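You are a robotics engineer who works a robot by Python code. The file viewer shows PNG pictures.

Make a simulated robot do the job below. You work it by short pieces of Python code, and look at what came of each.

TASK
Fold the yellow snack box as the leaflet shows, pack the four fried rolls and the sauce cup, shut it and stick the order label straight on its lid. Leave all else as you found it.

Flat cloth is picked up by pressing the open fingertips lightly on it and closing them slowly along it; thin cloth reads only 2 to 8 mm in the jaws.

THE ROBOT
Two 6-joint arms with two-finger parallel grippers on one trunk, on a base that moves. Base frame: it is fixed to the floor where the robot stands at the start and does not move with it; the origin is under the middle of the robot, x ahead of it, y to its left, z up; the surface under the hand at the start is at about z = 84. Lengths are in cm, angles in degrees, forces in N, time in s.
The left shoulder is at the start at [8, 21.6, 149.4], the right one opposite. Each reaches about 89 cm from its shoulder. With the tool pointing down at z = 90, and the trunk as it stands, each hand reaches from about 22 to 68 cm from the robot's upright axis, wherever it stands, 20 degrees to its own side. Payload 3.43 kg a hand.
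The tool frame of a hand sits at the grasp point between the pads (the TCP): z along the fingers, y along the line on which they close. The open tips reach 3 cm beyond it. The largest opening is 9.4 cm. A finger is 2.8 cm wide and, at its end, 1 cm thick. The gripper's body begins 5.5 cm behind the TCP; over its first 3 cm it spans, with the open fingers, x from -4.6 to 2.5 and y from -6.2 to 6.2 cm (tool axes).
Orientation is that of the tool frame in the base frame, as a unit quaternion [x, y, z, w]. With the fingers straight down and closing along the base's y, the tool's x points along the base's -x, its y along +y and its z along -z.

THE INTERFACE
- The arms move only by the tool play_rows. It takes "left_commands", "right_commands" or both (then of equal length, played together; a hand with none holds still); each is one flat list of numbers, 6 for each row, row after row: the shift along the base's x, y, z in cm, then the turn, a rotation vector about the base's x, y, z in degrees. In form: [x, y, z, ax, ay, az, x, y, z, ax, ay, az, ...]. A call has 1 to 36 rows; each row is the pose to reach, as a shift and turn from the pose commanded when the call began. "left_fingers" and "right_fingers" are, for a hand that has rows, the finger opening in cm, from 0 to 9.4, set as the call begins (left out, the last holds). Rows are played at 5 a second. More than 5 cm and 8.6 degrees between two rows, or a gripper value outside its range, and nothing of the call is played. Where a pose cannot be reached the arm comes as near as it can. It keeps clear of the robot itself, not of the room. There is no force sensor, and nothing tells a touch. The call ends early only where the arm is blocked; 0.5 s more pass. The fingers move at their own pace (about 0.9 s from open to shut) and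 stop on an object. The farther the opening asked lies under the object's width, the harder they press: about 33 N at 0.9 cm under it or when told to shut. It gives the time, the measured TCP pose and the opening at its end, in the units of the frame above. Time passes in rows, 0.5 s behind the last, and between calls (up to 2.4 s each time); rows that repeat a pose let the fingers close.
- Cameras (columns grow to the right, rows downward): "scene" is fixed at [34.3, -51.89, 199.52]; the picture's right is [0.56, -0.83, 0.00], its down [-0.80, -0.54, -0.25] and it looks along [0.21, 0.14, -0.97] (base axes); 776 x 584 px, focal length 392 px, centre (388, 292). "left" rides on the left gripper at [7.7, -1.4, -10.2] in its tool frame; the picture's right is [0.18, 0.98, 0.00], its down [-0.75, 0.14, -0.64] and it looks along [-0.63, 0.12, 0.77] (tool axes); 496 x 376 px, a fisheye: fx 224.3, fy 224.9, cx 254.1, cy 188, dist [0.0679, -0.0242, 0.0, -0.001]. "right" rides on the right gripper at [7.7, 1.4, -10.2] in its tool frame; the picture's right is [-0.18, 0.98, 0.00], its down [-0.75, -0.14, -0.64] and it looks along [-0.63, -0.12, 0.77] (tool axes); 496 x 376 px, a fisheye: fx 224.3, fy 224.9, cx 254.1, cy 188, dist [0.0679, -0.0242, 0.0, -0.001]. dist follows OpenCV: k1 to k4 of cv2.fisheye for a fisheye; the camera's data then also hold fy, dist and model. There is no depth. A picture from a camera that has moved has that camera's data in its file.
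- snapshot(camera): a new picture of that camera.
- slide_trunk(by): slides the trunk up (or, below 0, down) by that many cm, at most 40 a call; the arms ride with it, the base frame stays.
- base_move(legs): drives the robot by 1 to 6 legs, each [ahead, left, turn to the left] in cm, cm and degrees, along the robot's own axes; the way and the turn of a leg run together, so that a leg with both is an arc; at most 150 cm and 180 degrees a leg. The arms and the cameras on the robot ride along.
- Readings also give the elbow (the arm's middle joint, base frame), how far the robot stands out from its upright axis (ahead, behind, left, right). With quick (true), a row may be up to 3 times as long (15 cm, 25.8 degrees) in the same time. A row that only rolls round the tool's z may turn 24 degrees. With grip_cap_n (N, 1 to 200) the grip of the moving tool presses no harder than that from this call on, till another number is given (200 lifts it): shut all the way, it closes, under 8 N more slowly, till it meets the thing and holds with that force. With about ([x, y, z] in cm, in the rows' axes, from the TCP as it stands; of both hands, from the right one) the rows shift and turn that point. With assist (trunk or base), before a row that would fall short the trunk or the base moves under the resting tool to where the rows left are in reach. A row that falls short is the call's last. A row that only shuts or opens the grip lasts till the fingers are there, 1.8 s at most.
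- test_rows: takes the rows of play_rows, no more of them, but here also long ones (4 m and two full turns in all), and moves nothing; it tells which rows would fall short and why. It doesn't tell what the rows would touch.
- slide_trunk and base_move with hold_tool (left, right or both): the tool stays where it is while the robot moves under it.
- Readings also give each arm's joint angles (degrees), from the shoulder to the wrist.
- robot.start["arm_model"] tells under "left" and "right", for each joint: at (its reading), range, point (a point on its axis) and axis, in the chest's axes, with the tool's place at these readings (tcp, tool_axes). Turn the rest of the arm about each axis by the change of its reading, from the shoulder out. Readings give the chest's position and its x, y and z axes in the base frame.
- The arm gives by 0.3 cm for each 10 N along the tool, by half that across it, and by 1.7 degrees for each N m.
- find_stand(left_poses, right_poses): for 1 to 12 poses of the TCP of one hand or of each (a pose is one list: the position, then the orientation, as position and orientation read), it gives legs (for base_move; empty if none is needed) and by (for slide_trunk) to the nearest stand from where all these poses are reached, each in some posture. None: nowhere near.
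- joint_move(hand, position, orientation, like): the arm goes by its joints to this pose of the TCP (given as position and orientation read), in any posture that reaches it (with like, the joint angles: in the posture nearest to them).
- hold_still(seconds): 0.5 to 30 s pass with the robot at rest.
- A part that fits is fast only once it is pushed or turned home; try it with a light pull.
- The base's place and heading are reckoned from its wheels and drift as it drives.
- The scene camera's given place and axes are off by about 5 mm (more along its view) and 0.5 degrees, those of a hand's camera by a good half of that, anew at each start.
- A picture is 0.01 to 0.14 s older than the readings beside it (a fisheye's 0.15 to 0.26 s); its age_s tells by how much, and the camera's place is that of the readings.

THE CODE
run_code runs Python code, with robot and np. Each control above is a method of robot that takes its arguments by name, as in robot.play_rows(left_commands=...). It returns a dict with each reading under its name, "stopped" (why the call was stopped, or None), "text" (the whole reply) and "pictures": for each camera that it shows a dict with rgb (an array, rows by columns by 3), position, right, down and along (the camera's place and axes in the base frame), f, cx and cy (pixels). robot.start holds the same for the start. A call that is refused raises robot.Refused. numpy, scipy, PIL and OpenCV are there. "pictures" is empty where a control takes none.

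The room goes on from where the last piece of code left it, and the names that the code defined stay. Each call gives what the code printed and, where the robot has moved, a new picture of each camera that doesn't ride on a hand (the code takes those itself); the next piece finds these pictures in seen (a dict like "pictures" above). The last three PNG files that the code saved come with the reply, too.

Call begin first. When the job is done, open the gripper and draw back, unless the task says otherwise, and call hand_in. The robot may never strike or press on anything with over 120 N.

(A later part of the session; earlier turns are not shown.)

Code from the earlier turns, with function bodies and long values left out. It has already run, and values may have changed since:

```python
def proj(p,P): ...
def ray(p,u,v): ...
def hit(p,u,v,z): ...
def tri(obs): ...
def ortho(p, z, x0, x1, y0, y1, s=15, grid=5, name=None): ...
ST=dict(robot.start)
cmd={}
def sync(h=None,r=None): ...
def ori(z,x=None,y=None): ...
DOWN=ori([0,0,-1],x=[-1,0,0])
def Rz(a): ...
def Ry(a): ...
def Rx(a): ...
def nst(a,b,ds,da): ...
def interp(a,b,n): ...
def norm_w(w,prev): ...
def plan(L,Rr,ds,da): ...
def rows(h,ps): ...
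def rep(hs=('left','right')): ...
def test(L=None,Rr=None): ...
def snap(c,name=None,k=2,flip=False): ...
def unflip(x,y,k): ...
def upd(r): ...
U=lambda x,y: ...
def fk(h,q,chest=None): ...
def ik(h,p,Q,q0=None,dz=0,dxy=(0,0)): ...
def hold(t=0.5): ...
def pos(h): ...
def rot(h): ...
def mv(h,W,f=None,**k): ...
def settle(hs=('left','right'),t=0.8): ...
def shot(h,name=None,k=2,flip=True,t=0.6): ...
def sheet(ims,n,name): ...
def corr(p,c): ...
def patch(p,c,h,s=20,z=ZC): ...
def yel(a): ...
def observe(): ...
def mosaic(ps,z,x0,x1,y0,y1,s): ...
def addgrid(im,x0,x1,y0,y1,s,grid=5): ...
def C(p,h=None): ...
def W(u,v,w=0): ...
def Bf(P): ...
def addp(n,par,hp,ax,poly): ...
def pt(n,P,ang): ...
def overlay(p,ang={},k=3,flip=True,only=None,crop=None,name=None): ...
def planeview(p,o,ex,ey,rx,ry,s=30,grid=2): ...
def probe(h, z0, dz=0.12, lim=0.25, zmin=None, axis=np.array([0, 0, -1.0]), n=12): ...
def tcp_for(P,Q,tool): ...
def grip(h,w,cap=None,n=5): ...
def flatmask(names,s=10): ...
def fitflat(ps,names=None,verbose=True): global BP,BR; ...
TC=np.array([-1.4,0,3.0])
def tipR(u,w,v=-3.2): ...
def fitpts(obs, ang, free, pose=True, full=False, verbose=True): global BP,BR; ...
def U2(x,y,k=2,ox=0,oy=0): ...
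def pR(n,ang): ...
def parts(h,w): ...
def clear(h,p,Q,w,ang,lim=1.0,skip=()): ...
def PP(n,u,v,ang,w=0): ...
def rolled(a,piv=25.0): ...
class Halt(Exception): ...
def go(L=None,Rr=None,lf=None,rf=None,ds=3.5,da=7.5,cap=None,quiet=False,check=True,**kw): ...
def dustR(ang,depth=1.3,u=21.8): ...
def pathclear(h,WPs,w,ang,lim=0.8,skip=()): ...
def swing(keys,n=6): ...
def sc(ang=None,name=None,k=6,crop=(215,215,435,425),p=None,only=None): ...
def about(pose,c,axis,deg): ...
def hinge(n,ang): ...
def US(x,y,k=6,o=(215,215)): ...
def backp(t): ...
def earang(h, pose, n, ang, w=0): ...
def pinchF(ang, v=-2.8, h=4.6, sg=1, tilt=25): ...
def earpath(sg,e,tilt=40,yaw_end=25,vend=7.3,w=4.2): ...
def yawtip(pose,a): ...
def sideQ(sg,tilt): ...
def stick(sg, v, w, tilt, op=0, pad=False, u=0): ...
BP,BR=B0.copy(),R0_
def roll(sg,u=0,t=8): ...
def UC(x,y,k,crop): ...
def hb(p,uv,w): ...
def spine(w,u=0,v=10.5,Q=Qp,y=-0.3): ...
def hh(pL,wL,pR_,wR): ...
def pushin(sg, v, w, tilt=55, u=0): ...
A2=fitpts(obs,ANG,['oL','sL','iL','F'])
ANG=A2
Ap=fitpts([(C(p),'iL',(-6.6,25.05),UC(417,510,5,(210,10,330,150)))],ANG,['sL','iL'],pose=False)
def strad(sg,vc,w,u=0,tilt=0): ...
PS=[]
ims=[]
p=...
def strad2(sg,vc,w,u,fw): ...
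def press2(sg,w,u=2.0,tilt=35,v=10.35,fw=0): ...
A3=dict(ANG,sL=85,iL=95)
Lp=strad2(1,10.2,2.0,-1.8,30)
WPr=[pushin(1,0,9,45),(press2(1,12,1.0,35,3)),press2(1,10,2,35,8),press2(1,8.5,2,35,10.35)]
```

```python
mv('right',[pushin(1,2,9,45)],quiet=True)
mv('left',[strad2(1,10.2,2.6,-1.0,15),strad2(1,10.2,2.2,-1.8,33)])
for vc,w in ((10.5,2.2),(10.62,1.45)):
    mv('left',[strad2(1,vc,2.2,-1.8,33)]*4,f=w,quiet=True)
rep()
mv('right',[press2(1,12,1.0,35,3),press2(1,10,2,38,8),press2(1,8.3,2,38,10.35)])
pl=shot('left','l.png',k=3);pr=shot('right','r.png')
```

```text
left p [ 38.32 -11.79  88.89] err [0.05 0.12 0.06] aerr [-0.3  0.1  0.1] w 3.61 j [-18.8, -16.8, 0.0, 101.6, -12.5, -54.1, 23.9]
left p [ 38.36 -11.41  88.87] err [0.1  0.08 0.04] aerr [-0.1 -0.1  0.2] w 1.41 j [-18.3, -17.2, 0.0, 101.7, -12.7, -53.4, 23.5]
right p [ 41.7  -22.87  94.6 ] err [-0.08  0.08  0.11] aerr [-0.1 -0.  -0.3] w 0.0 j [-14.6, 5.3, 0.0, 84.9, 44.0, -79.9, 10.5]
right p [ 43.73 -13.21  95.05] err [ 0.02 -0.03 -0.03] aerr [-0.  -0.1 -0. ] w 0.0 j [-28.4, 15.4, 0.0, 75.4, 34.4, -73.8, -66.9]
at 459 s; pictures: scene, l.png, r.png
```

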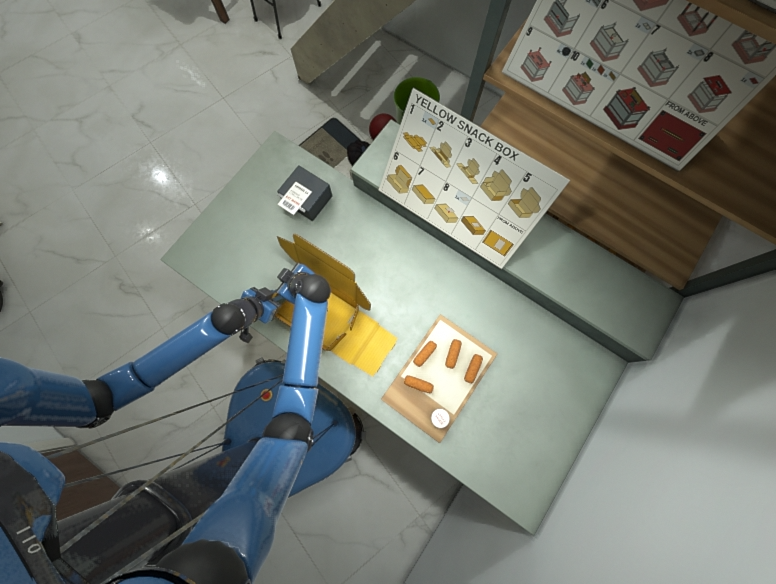

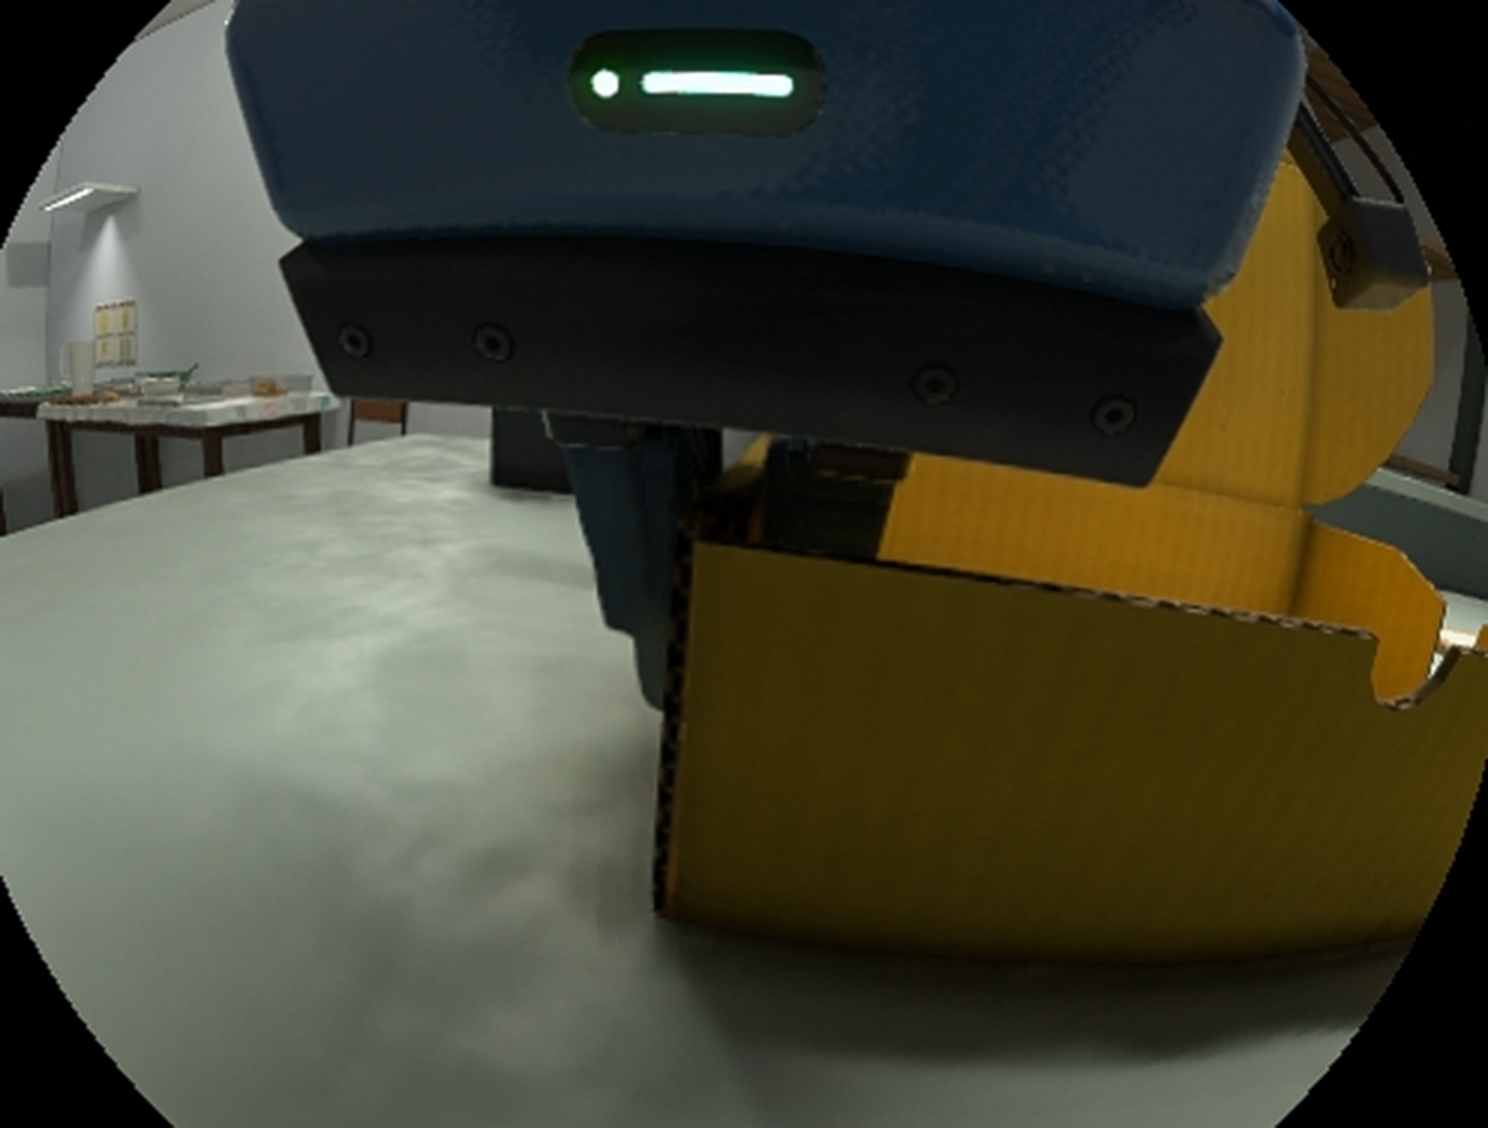

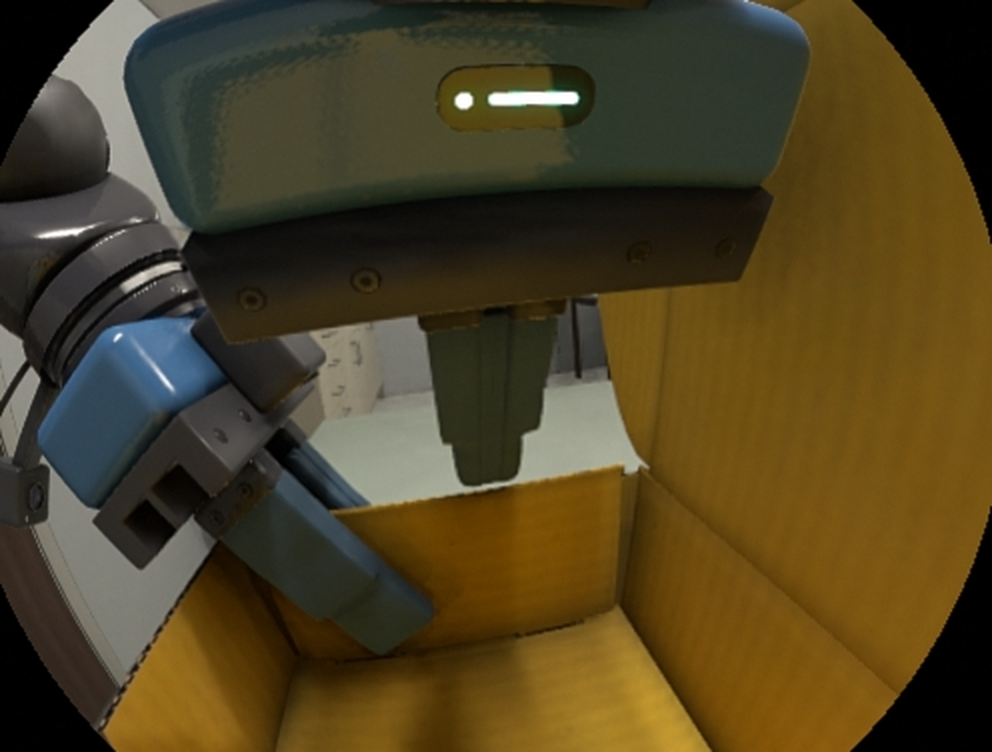

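```python
ims=[]
def look(tag):
    p=shot('right',t=0.4);ims.append(overlay(C(p),ANG,k=4,only=[],crop=(170,30,370,160)))
    print(tag,'Rtip',np.round(Bf(pos('right')+rot('right').apply([0.5,0,3])),2),'lag',np.round(pos('right')-cmd['right'][0],2),'Lw',ST['left_grip_width'])
mv('right',[press2(1,7.5,2,38,10.35)],quiet=True)
probe('right',0,0.2,0.6,n=10);look('pressed')
grip('left',0);look('squeezed')
grip('left',1.6);look('1.6')
mv('left',[strad2(1,10.3,2.2,-1.8,33)]*4,f=3.4,quiet=True);look('open')
mv('right',[press2(1,8.5,2,38,10.35)],ds=0.4,quiet=True);look('lifted')
sheet(ims,2,'a.png')
```

```text
cmd [ 43.71 -13.18  94.08] at [ 43.74 -13.16  94.1 ] lag -0.02
  cmd [ 43.71 -13.18  93.88] at [ 43.57 -13.3   93.9 ] lag -0.02
  cmd [ 43.71 -13.18  93.68] at [ 43.57 -13.31  93.88] lag 0.16
  cmd [ 43.71 -13.18  93.48] at [ 43.56 -13.31  93.87] lag 0.35
  cmd [ 43.71 -13.18  93.28] at [ 43.56 -13.31  93.85] lag 0.53
  cmd [ 43.71 -13.18  93.08] at [ 43.6  -13.3   93.83] lag 0.71
Traceback (most recent call last):
  File "code98", line 6, in <module>
    probe('right',0,0.2,0.6,n=10);look('pressed')
                                  ~~~~^^^^^^^^^^^
  File "code98", line 3, in look
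    p=shot('right',t=0.4);ims.append(overlay(C(p),ANG,k=4,only=[],crop=(170,30,370,160)))
  File "code12", line 6, in shot
    if t: hold(t)
          ~~~~^^^
  File "code11", line 4, in hold
    r=robot.hold_still(seconds=t);upd(r)
Refused: 0.4 is not a number from 0.5 to 30
at 463 s; pictures: scene
```

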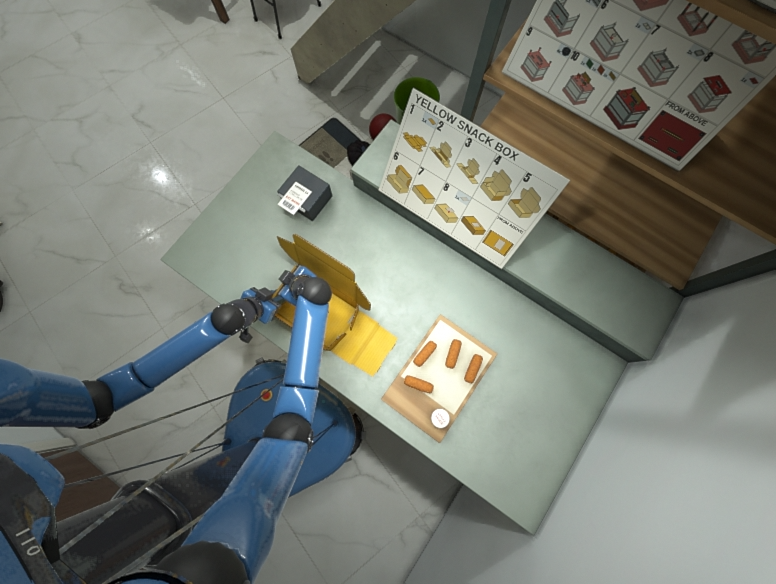

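```python
def look(tag,h='right'):
    p=shot(h,t=0.5);ims.append(overlay(C(p),ANG,k=4,only=[],crop=(170,30,370,160)))
    print(tag,'Rtip',np.round(Bf(pos('right')+rot('right').apply([0.5,0,3])),2),'lag',np.round(pos('right')-cmd['right'][0],2),'Lw',ST['left_grip_width'])
look('pressed')
grip('left',0);look('squeezed')
grip('left',1.6);look('1.6')
mv('left',[strad2(1,10.3,2.2,-1.8,33)]*4,f=3.4,quiet=True);look('open')
mv('right',[press2(1,8.5,2,38,10.35)],ds=0.4,quiet=True);look('lifted')
sheet(ims,2,'a.png')
```

```text
pressed Rtip [ 1.91 10.26  7.05] lag [-0.11 -0.12  0.73] Lw 1.4
left width 1.29 t 465.0 
squeezed Rtip [ 1.92 10.28  7.04] lag [-0.1  -0.1   0.72] Lw 1.29
left width 1.57 t 466.7 
1.6 Rtip [ 2.05 10.41  7.12] lag [0.03 0.03 0.8 ] Lw 1.57
open Rtip [ 2.05 10.4   7.1 ] lag [0.03 0.02 0.78] Lw 3.36
lifted Rtip [ 1.95 10.35  8.57] lag [-0.06  0.01  0.07] Lw 3.36
at 471 s; pictures: scene, a.png
```

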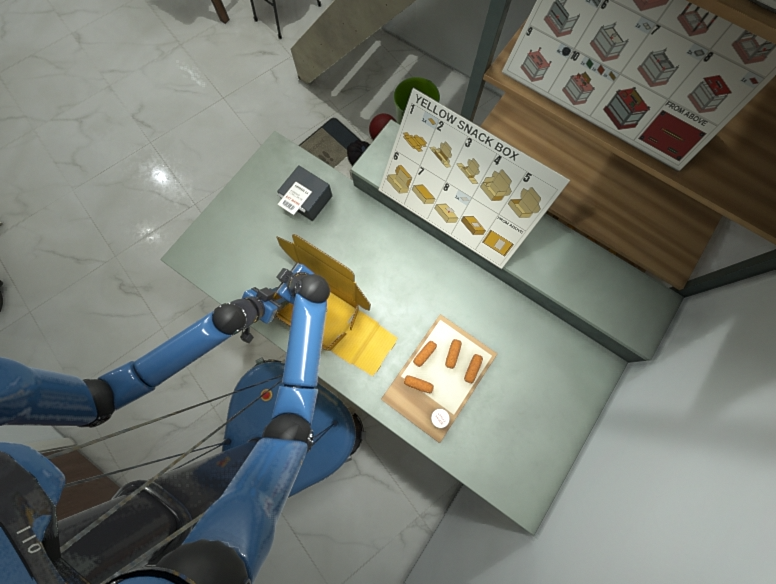

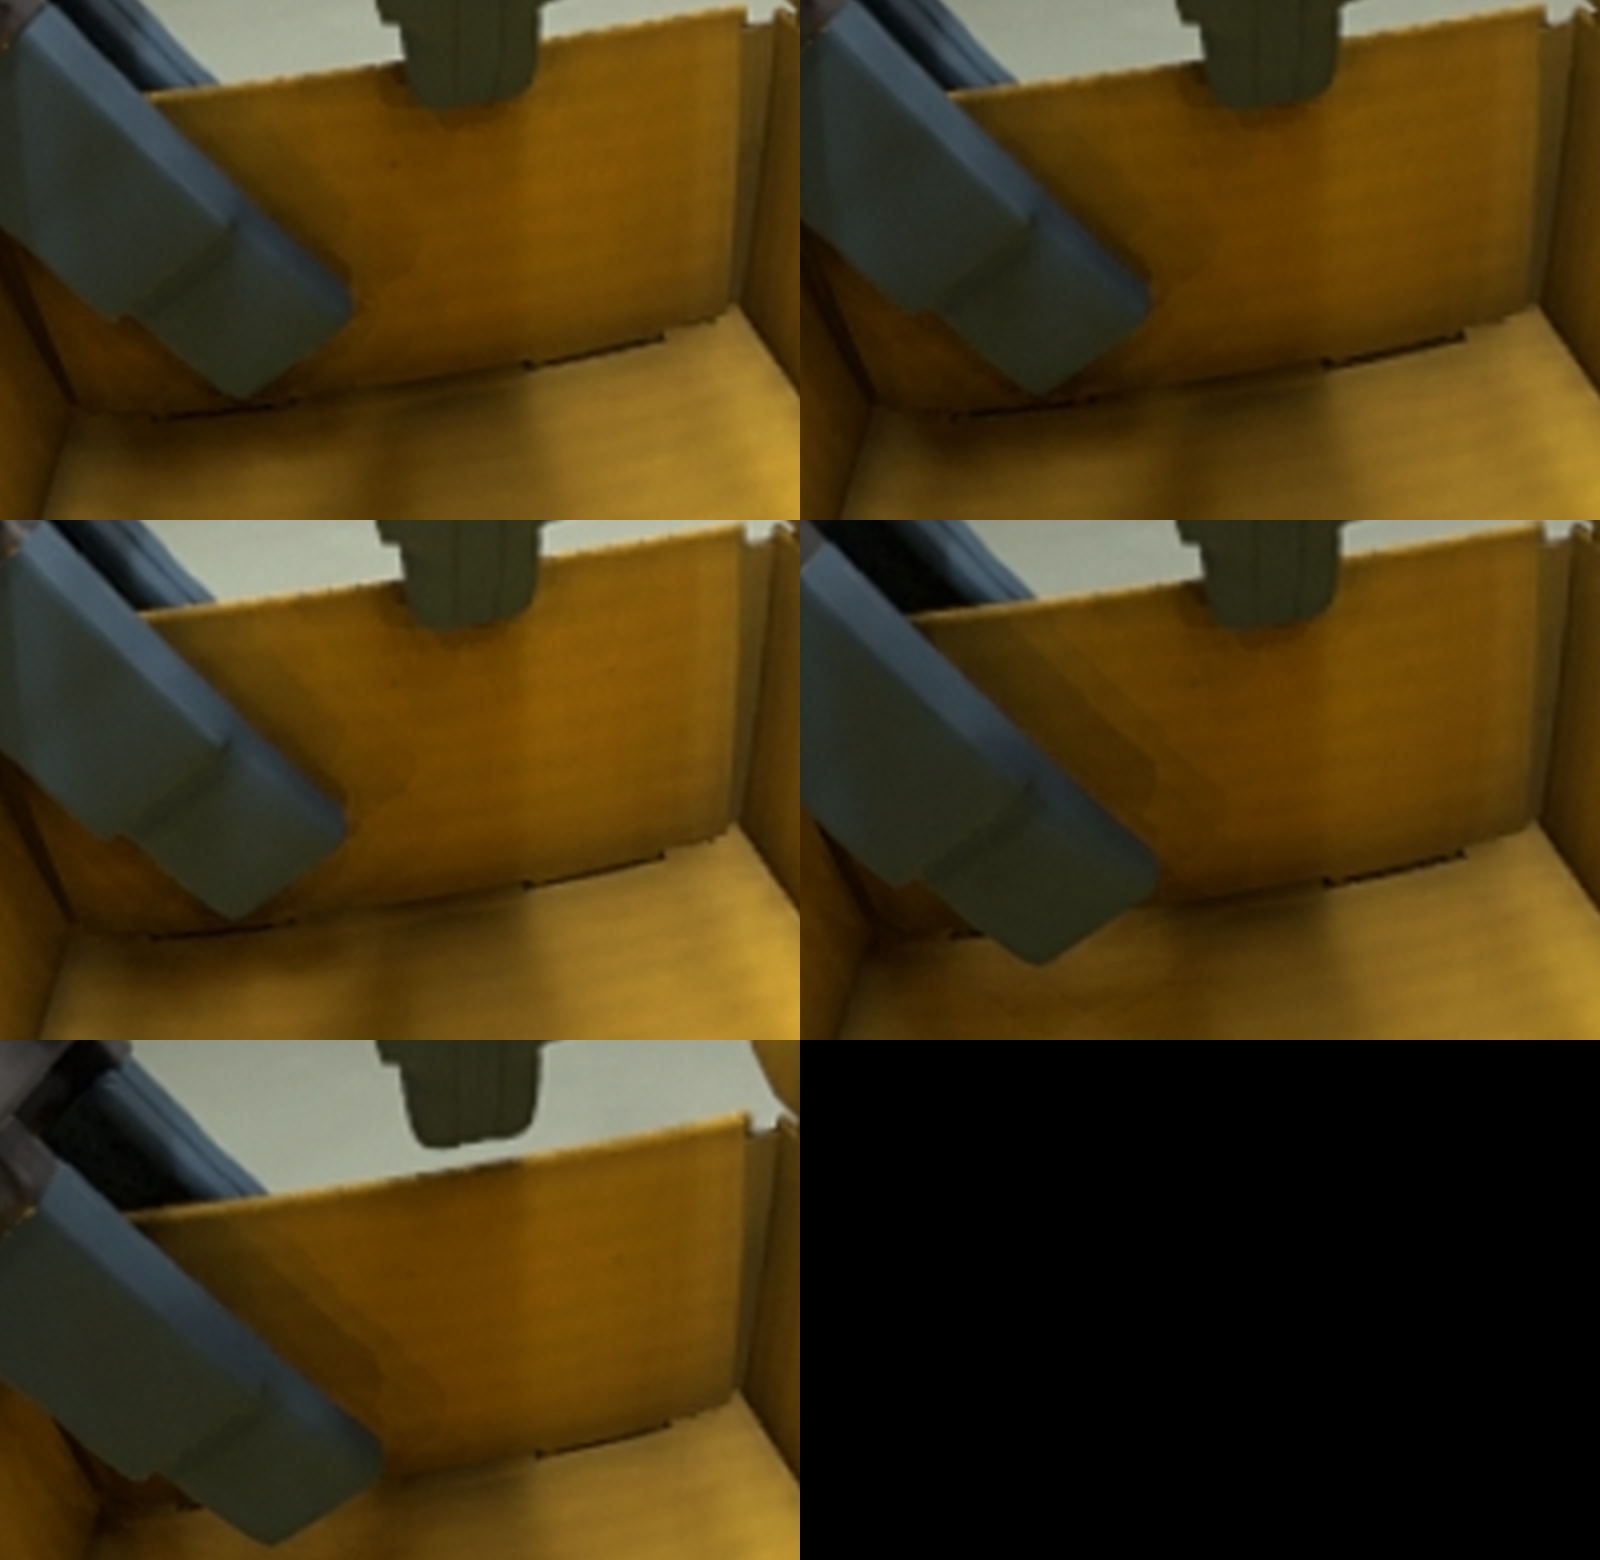

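```python
mv('right',[press2(1,11,1.0,35,5),press2(1,13,-1.0,25,-4)],quiet=True)
mv('left',[strad2(1,10.3,9.5,-2.5,20),strad2(1,8.5,11,-1.0,0)],quiet=True)
pl=shot('left','l.png',k=3);pr=shot('right','r.png',k=3)
rep()
```

```text
left p [ 40.84 -13.59  98.17] err [0.13 0.   0.06] aerr [ 0.  -0.2  0.3] w 3.36 j [-14.8, 4.3, 0.0, 103.1, -0.1, -107.1, 15.5]
right p [ 40.66 -26.92 100.14] err [-0.15 -0.01  0.1 ] aerr [ 0.2 -0.2 -0.3] w 0.0 j [-17.7, 4.9, 0.0, 102.7, 24.0, -98.7, -66.9]
at 475 s; pictures: scene, l.png, r.png
```

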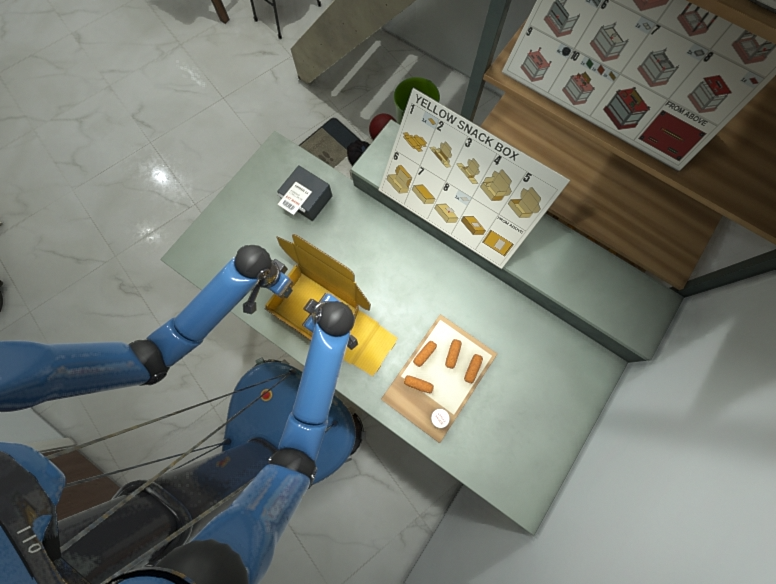

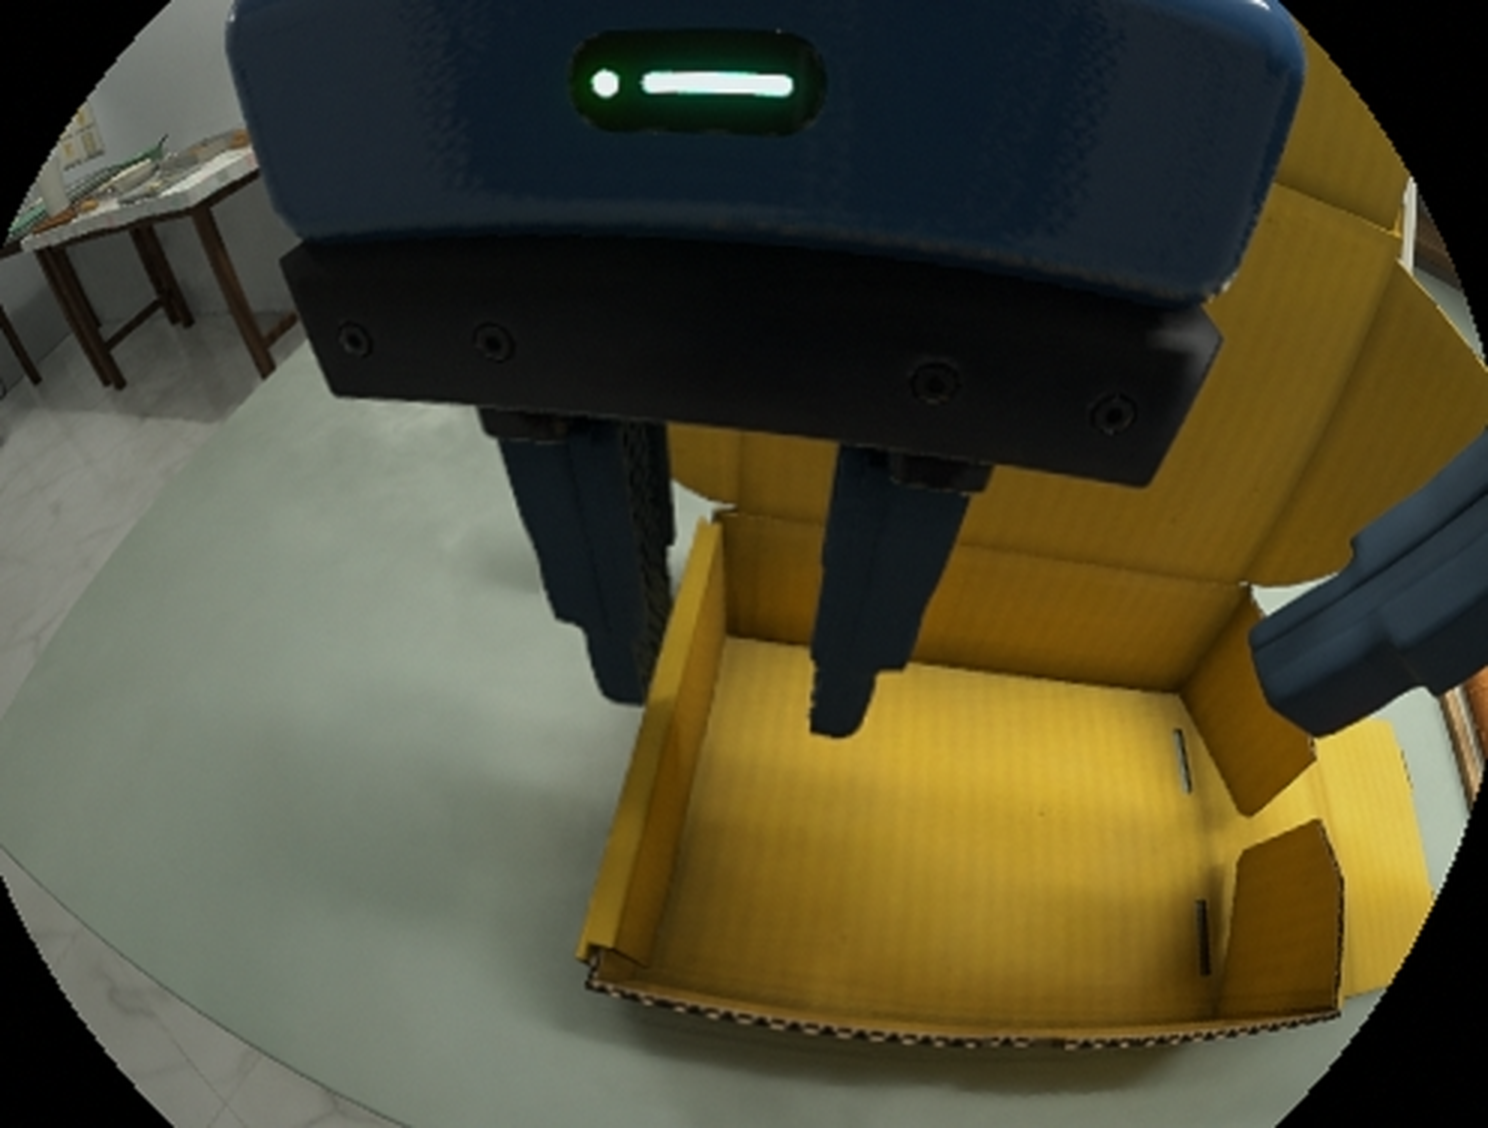

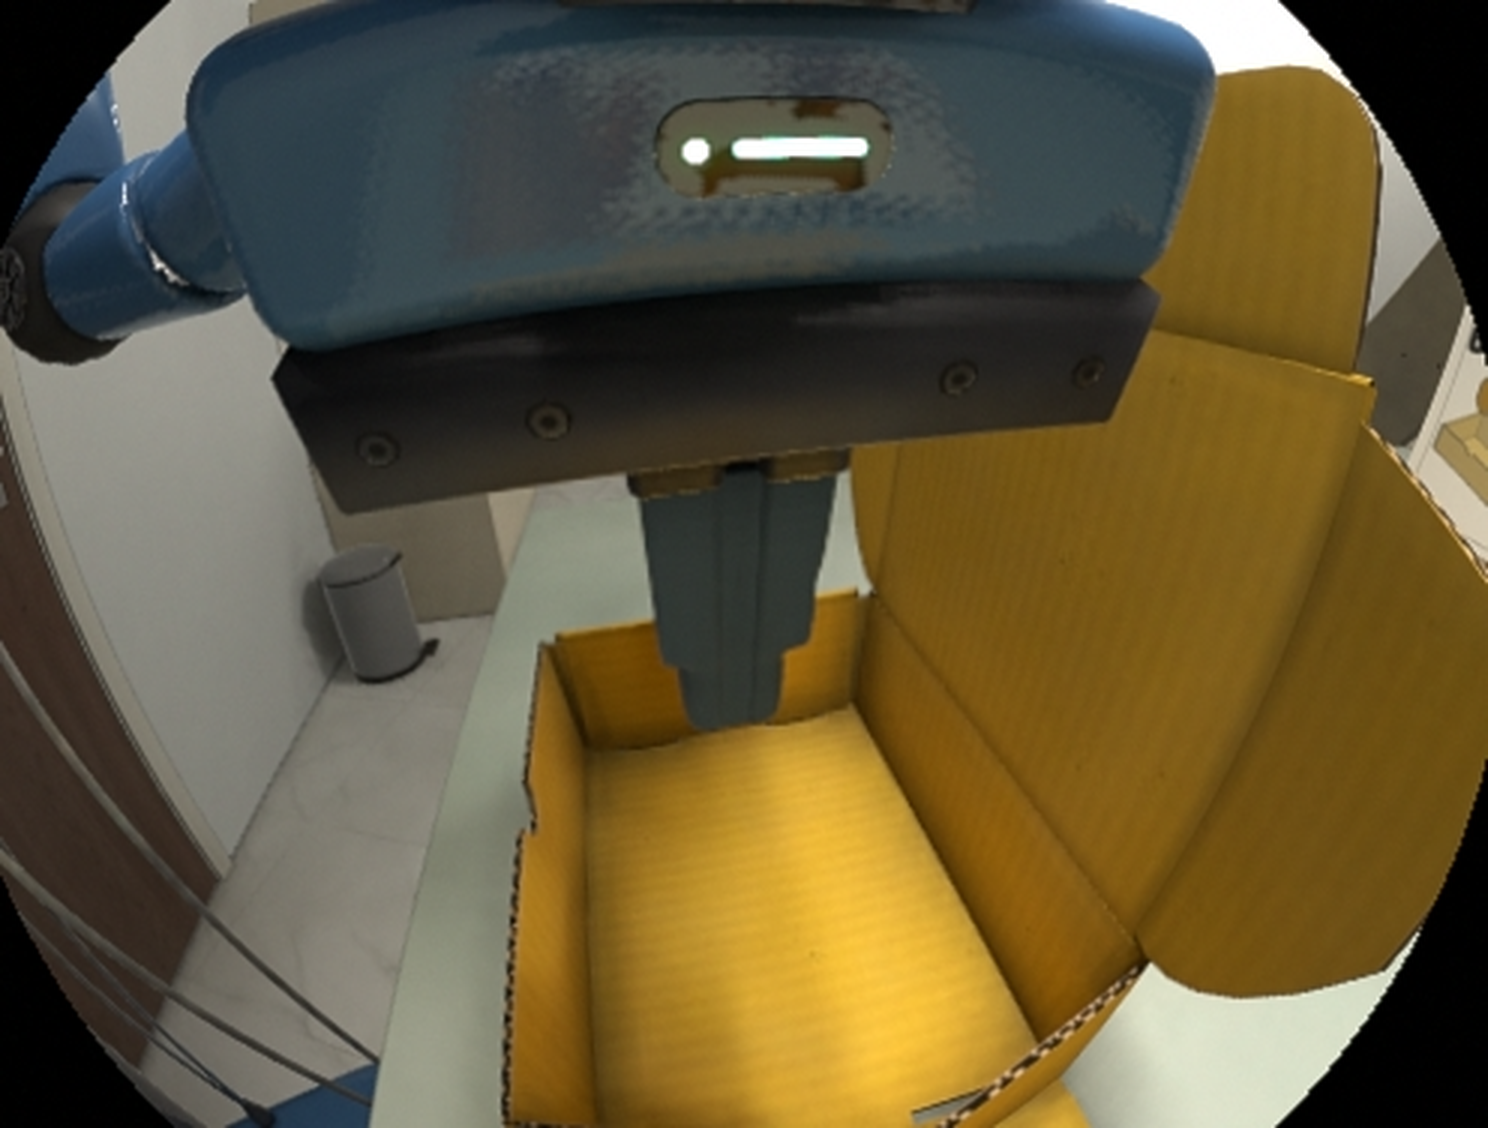

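```python
L_=C(pl);R_=C(pr)
obs=[(L_,'oL',(-7.25,17.85),U2(579,953,3)),(L_,'iL',(-6.85,18.55),U2(616,950,3)),(L_,'iL',(-6.6,25.05),U2(641,965,3)),(L_,'iL',(6.85,18.55),U2(719,522,3)),
(L_,'F',(-13.95,10.55),U2(588,986,3)),(L_,'F',(-13.95,-10.55),U2(1339,1014,3)),(L_,'base',(7.15,-10.55),U2(1180,692,3)),(L_,'B',(14.1,-10.55),U2(1246,584,3)),
(L_,'base',(3.8,-10.24),U2(1183,761,3)),(L_,'base',(-3.8,-10.24),U2(1204,937,3)),
(R_,'iL',(6.85,18.55),U2(856,591,3)),(R_,'iL',(-6.85,18.55),U2(555,637,3)),(R_,'F',(-13.95,10.55),U2(541,644,3)),(R_,'base',(-7.15,10.55),U2(586,748,3)),(R_,'base',(7.15,10.55),U2(853,703,3)),(R_,'B',(14.1,-10.55),U2(1143,962,3)),(R_,'lid',(28,-9.8),U2(1372,380,3)),
(L_,'eBR',(7.3,-17.3),U2(1249,815,3)),(L_,'eFR',(-7.3,-17.3),U2(1240,853,3))]
A2=fitpts(obs,ANG,['oL','sL','iL','F','B','lid','eBR','eFR'])
print(Bf(pt('iL',[0,25.3,0],A2)))
overlay(L_,A2,k=6,crop=(230,30,320,220),name='a.png');overlay(L_,A2,k=6,only=[],crop=(230,30,320,220),name='b.png');overlay(R_,A2,k=6,only=[],crop=(190,100,330,200),name='c.png')
```

```text
fit {'oL': np.float64(90.3), 'sL': np.float64(83.5), 'iL': np.float64(97.6), 'F': np.float64(83.2), 'B': np.float64(87.2), 'lid': np.float64(-6.2), 'eBR': np.float64(66.9), 'eFR': np.float64(78.1)} [ 42.03 -22.    84.11] [ 0.81  0.   -0.  ] res [1.5 1.6 0.4 2.5 1.1 0.2 2.4 4.2 1.  0.7 0.4 3.4 1.8 0.3 0.7 2.4 0.  1.9
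 0.4]
[1.72191733e-15 1.03741647e+01 2.27162110e-01]
at 475 s; pictures: a.png, b.png, c.png
```

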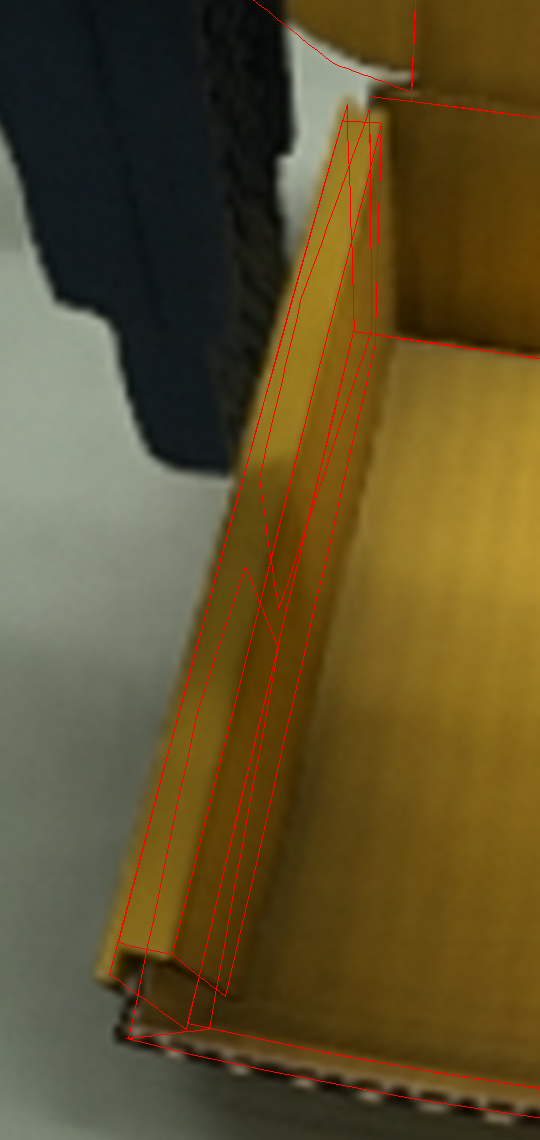

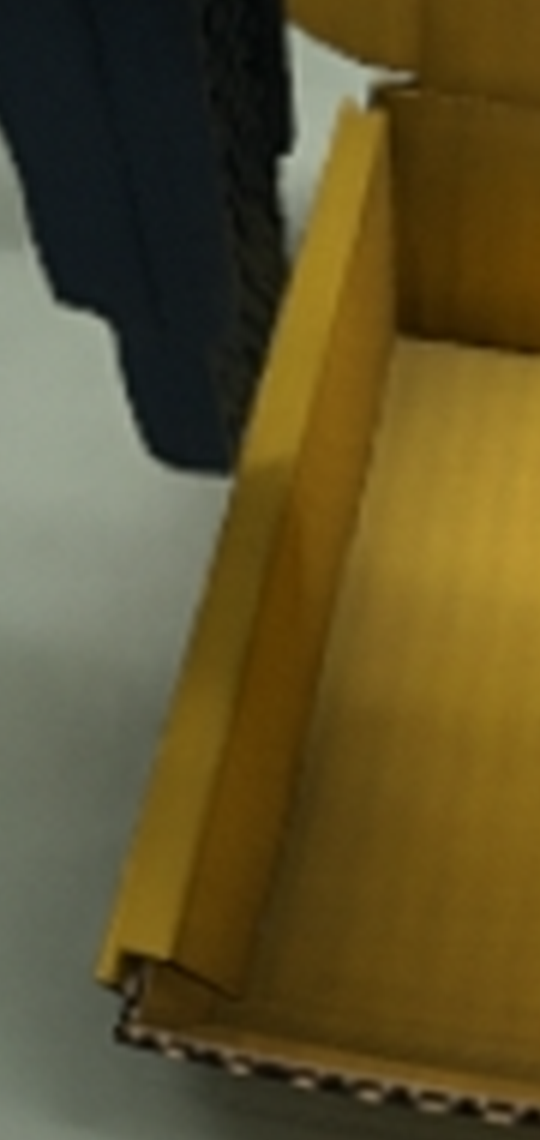

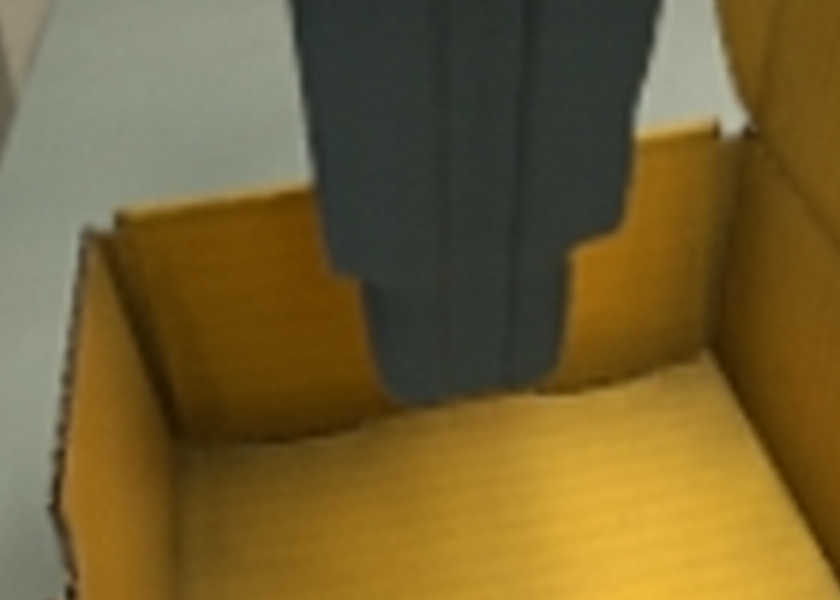

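```python
ANG=A2
P=pinchF(ANG,v=3.0,sg=1)
up=(P[0]+P[1].apply([0,0,-7]),P[1])
print(clear('left',*P,3,ANG),clear('left',*up,3,ANG))
test([up,P],None)
print({k:v for k,v in ST.items() if 'base' in k or 'chest' in k or 'trunk' in k})
```

```text
[] []
every row is in reach
{'trunk travel left (down, up)': [-81.5, 2.5], 'chest position': [-3.85, -25.76, 148.49], 'chest axes': [[1.0, 0.0006, -0.0002], [-0.0006, 1.0, 0.0], [0.0002, 0.0, 1.0]]}
at 475 s; pictures: scene
```

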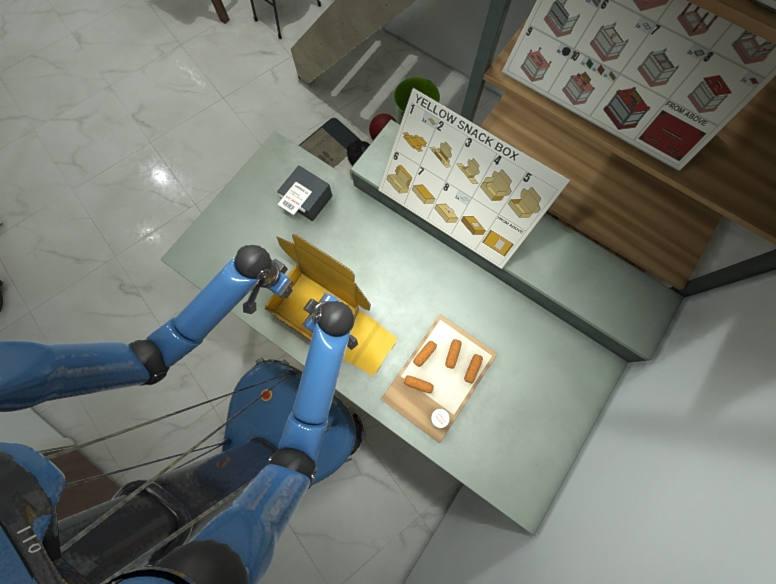

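```python
Qe=BR*Rz(90)*Ry(-30)*DOWN
mv('right',[(tcp_for(W(0,-17,12),Qe,[0,0,3]),Qe)],quiet=True)
mv('left',[up],f=2.6,quiet=True)
pl=shot('left');a=overlay(C(pl),ANG,k=2,only=['F','base'])
mv('left',[P],ds=2)
grip('left',0,n=6)
pl=shot('left');b=overlay(C(pl),ANG,k=2);pr=shot('right');c=overlay(C(pr),ANG,k=2)
sheet([a,b],2,'a.png');c.save('b.png');rep()
```

```text
left p [ 34.23 -19.15  88.74] err [ 0.19 -0.04  0.09] aerr [-0.2  0.2  0.5] w 2.59 j [-13.1, -10.9, 0.0, 98.4, 23.5, -75.9, -80.6]
left width 0.71 t 483.3 
left p [ 34.33 -19.2   88.66] err [ 0.29 -0.09  0.01] aerr [-0.1  0.3  0.5] w 0.71 j [-13.1, -10.7, 0.0, 98.2, 23.5, -75.9, -80.5]
right p [ 42.16 -40.32  98.78] err [-0.13  0.18  0.07] aerr [-0.2 -0.2 -0.2] w 0.0 j [5.0, 4.3, 0.0, 99.5, 30.7, -104.6, -87.9]
at 485 s; pictures: scene, a.png, b.png
```

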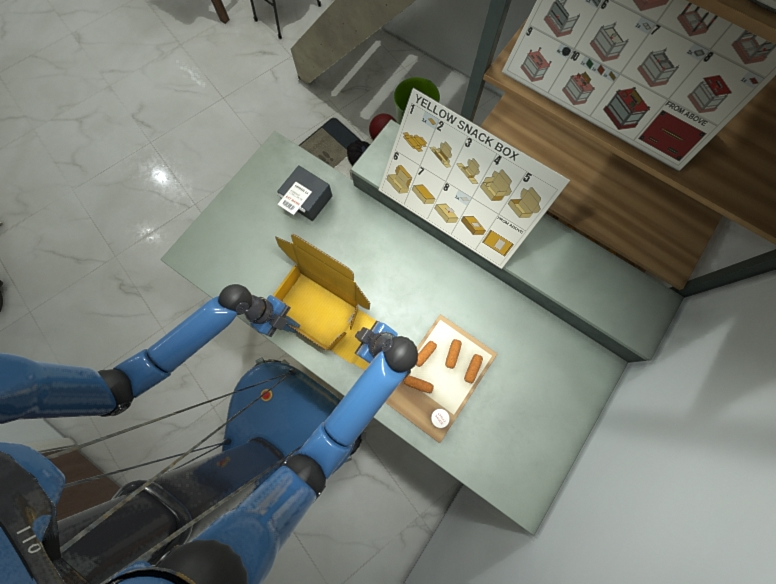

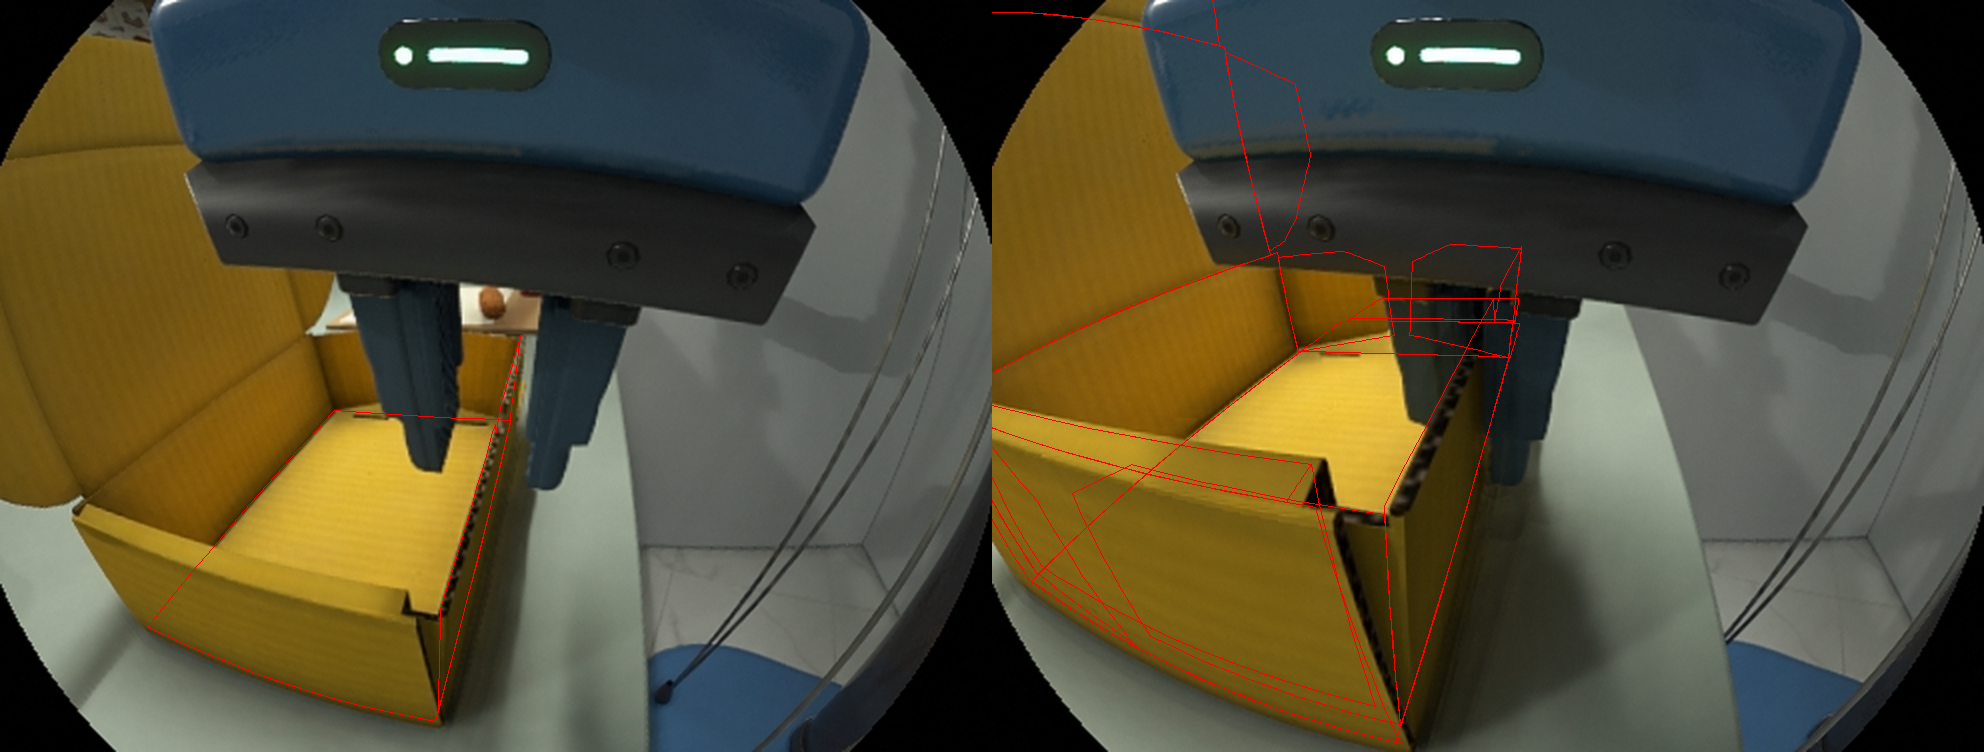

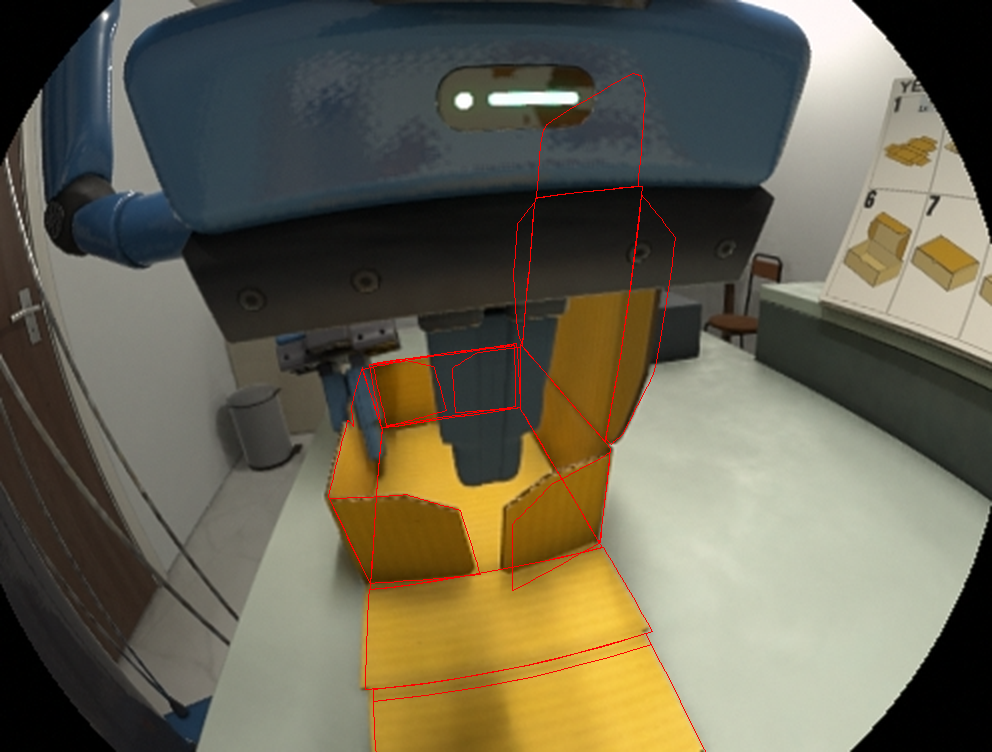

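```python
R2=C(pr)
obs=[(R2,'eBR',(7.3,-17.3),U2(503,569)),(R2,'eBR',(12.1,-17.3),U2(503,508)),(R2,'eFR',(-7.3,-17.3),U2(474,572)),(R2,'eFR',(-12.1,-17.3),U2(460,510)),
(R2,'F',(-13.95,-10.55),U2(327,497)),(R2,'B',(14.1,-10.55),U2(612,449)),(R2,'oR',(-7.25,-17.85),U2(362,688)),(R2,'oR',(7.25,-17.85),U2(652,631)),(R2,'base',(-7.15,-10.75),U2(368,584)),(R2,'base',(7.15,-10.75),U2(600,544))]
A2=fitpts(obs,ANG,['F','B','eBR','eFR'])
print(Bf(pt('eBR',[7.3,-17.3,0],A2)),Bf(pt('eFR',[-7.3,-17.3,0],A2)))
ANG=A2
for e in (1,-1):
    WP=earpath(-1,e)[3:]
    print([np.round(Bf(p+Q.apply(TC)),1) for p,Q in WP],TC)
    print([hh(cmd['left'],0.7,p,0) for p in WP])
    for p in WP: print(clear('right',*p,0,ANG,0.6))
overlay(R2,ANG,k=5,crop=(160,20,350,170),name='a.png')
```

```text
fit {'F': np.float64(83.1), 'B': np.float64(84.9), 'eBR': np.float64(76.5), 'eFR': np.float64(78.4)} [ 41.96 -21.89  84.11] [ 0.66  0.   -0.  ] res [2.8 0.4 2.3 0.8 0.8 1.  0.5 1.  1.2 0.8]
[  0.62575646 -12.12330986   0.73752444] [ -0.60379522 -11.9082692    0.94197011]
[array([  2.8, -13. ,   4.2]), array([  2.4, -11. ,   4.2]), array([ 2.4, -9. ,  4.2]), array([ 2.7, -7.3,  4.2])] [-1.4  0.   3. ]
[(np.float64(15.4), 'tip+/tip+'), (np.float64(13.4), 'tip+/tip+'), (np.float64(11.9), 'tip+/tip+'), (np.float64(10.7), 'lump/body')]
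[]
['tip+/eBR -0.6', 'tip-/eBR -0.4']
['fin+/eFR 0.2', 'tip+/eBR -0.1', 'fin+/eBR -0.0', 'tip-/eBR -0.5', 'fin-/eBR -0.5']
['fin+/eFR 0.6', 'fin+/eBR 0.5', 'tip-/eBR 0.5', 'fin-/eBR -0.5']
[array([ -2.8, -13. ,   4.2]), array([ -2.4, -11. ,   4.2]), array([-2.4, -9. ,  4.2]), array([-2.7, -7.3,  4.2])] [-1.4  0.   3. ]
[(np.float64(13.6), 'tip+/tip+'), (np.float64(11.8), 'tip+/tip+'), (np.float64(9.9), 'tip+/tip+'), (np.float64(8.2), 'tip+/tip+')]
[]
['tip+/eFR -0.4', 'tip-/eFR -0.5']
['tip+/eFR -0.6', 'fin+/eFR -0.6', 'tip-/eFR -0.6', 'fin-/eFR -0.5']
['tip+/eFR 0.1', 'fin+/eFR -0.8', 'tip-/eFR 0.3', 'fin-/eFR -0.7']
at 485 s; pictures: a.png
```

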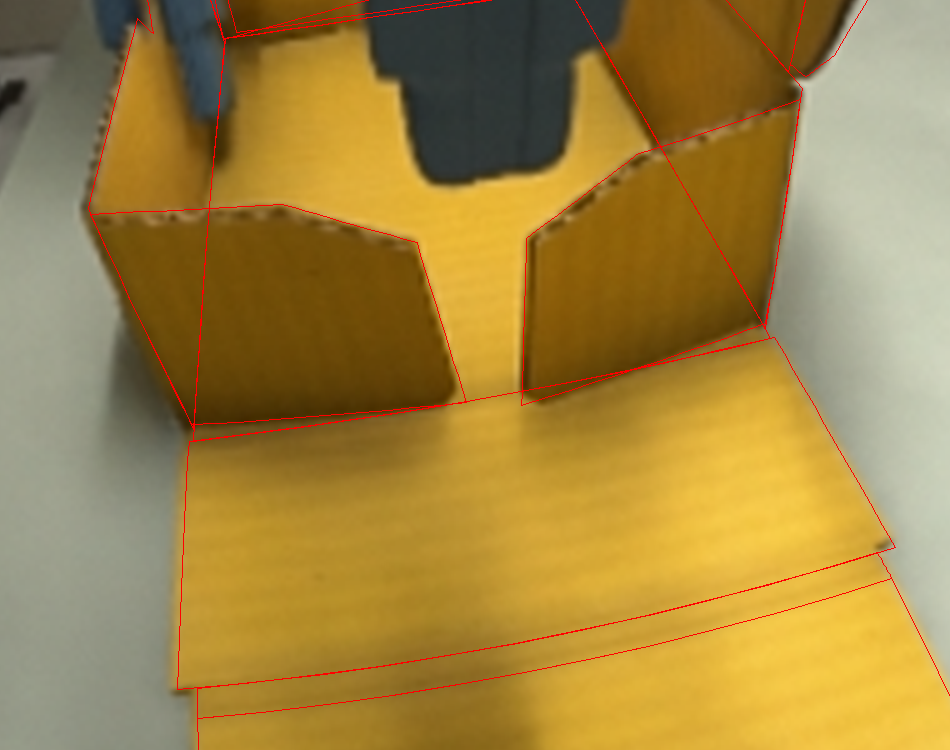

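```python
for e,ve in ((1,7.0),(-1,7.2)):
    WP=earpath(-1,e,vend=ve)[3:]
    p0=(WP[0][0]+BR.apply([0,-1.5,0]),WP[0][1])
    pathclear('right',[p0],0,ANG)
    mv('right',[p0],quiet=True)
    mv('right',WP,ds=1.2,quiet=True);hold(0.6)
    mv('right',WP[::-1][1:]+[p0],ds=2,quiet=True)
mv('right',[(tcp_for(W(0,-17,12),Qe,[0,0,3]),Qe)],quiet=True)
pr=shot('right');overlay(C(pr),ANG,k=5,crop=(160,20,350,170),name='a.png');sc(ANG,'s.png');rep()
```

```text
right clear: {}
right clear: {}
left p [ 34.33 -19.2   88.66] err [ 0.29 -0.09  0.01] aerr [-0.2  0.4  0.4] w 0.7 j [-13.1, -10.7, 0.0, 98.2, 23.5, -75.9, -80.5]
right p [ 41.73 -40.48  98.75] err [-0.45 -0.09  0.04] aerr [-0.1 -0.3 -0.5] w 0.0 j [5.4, 3.7, 0.0, 100.2, 30.8, -104.6, -88.0]
at 497 s; pictures: scene, a.png, s.png
```

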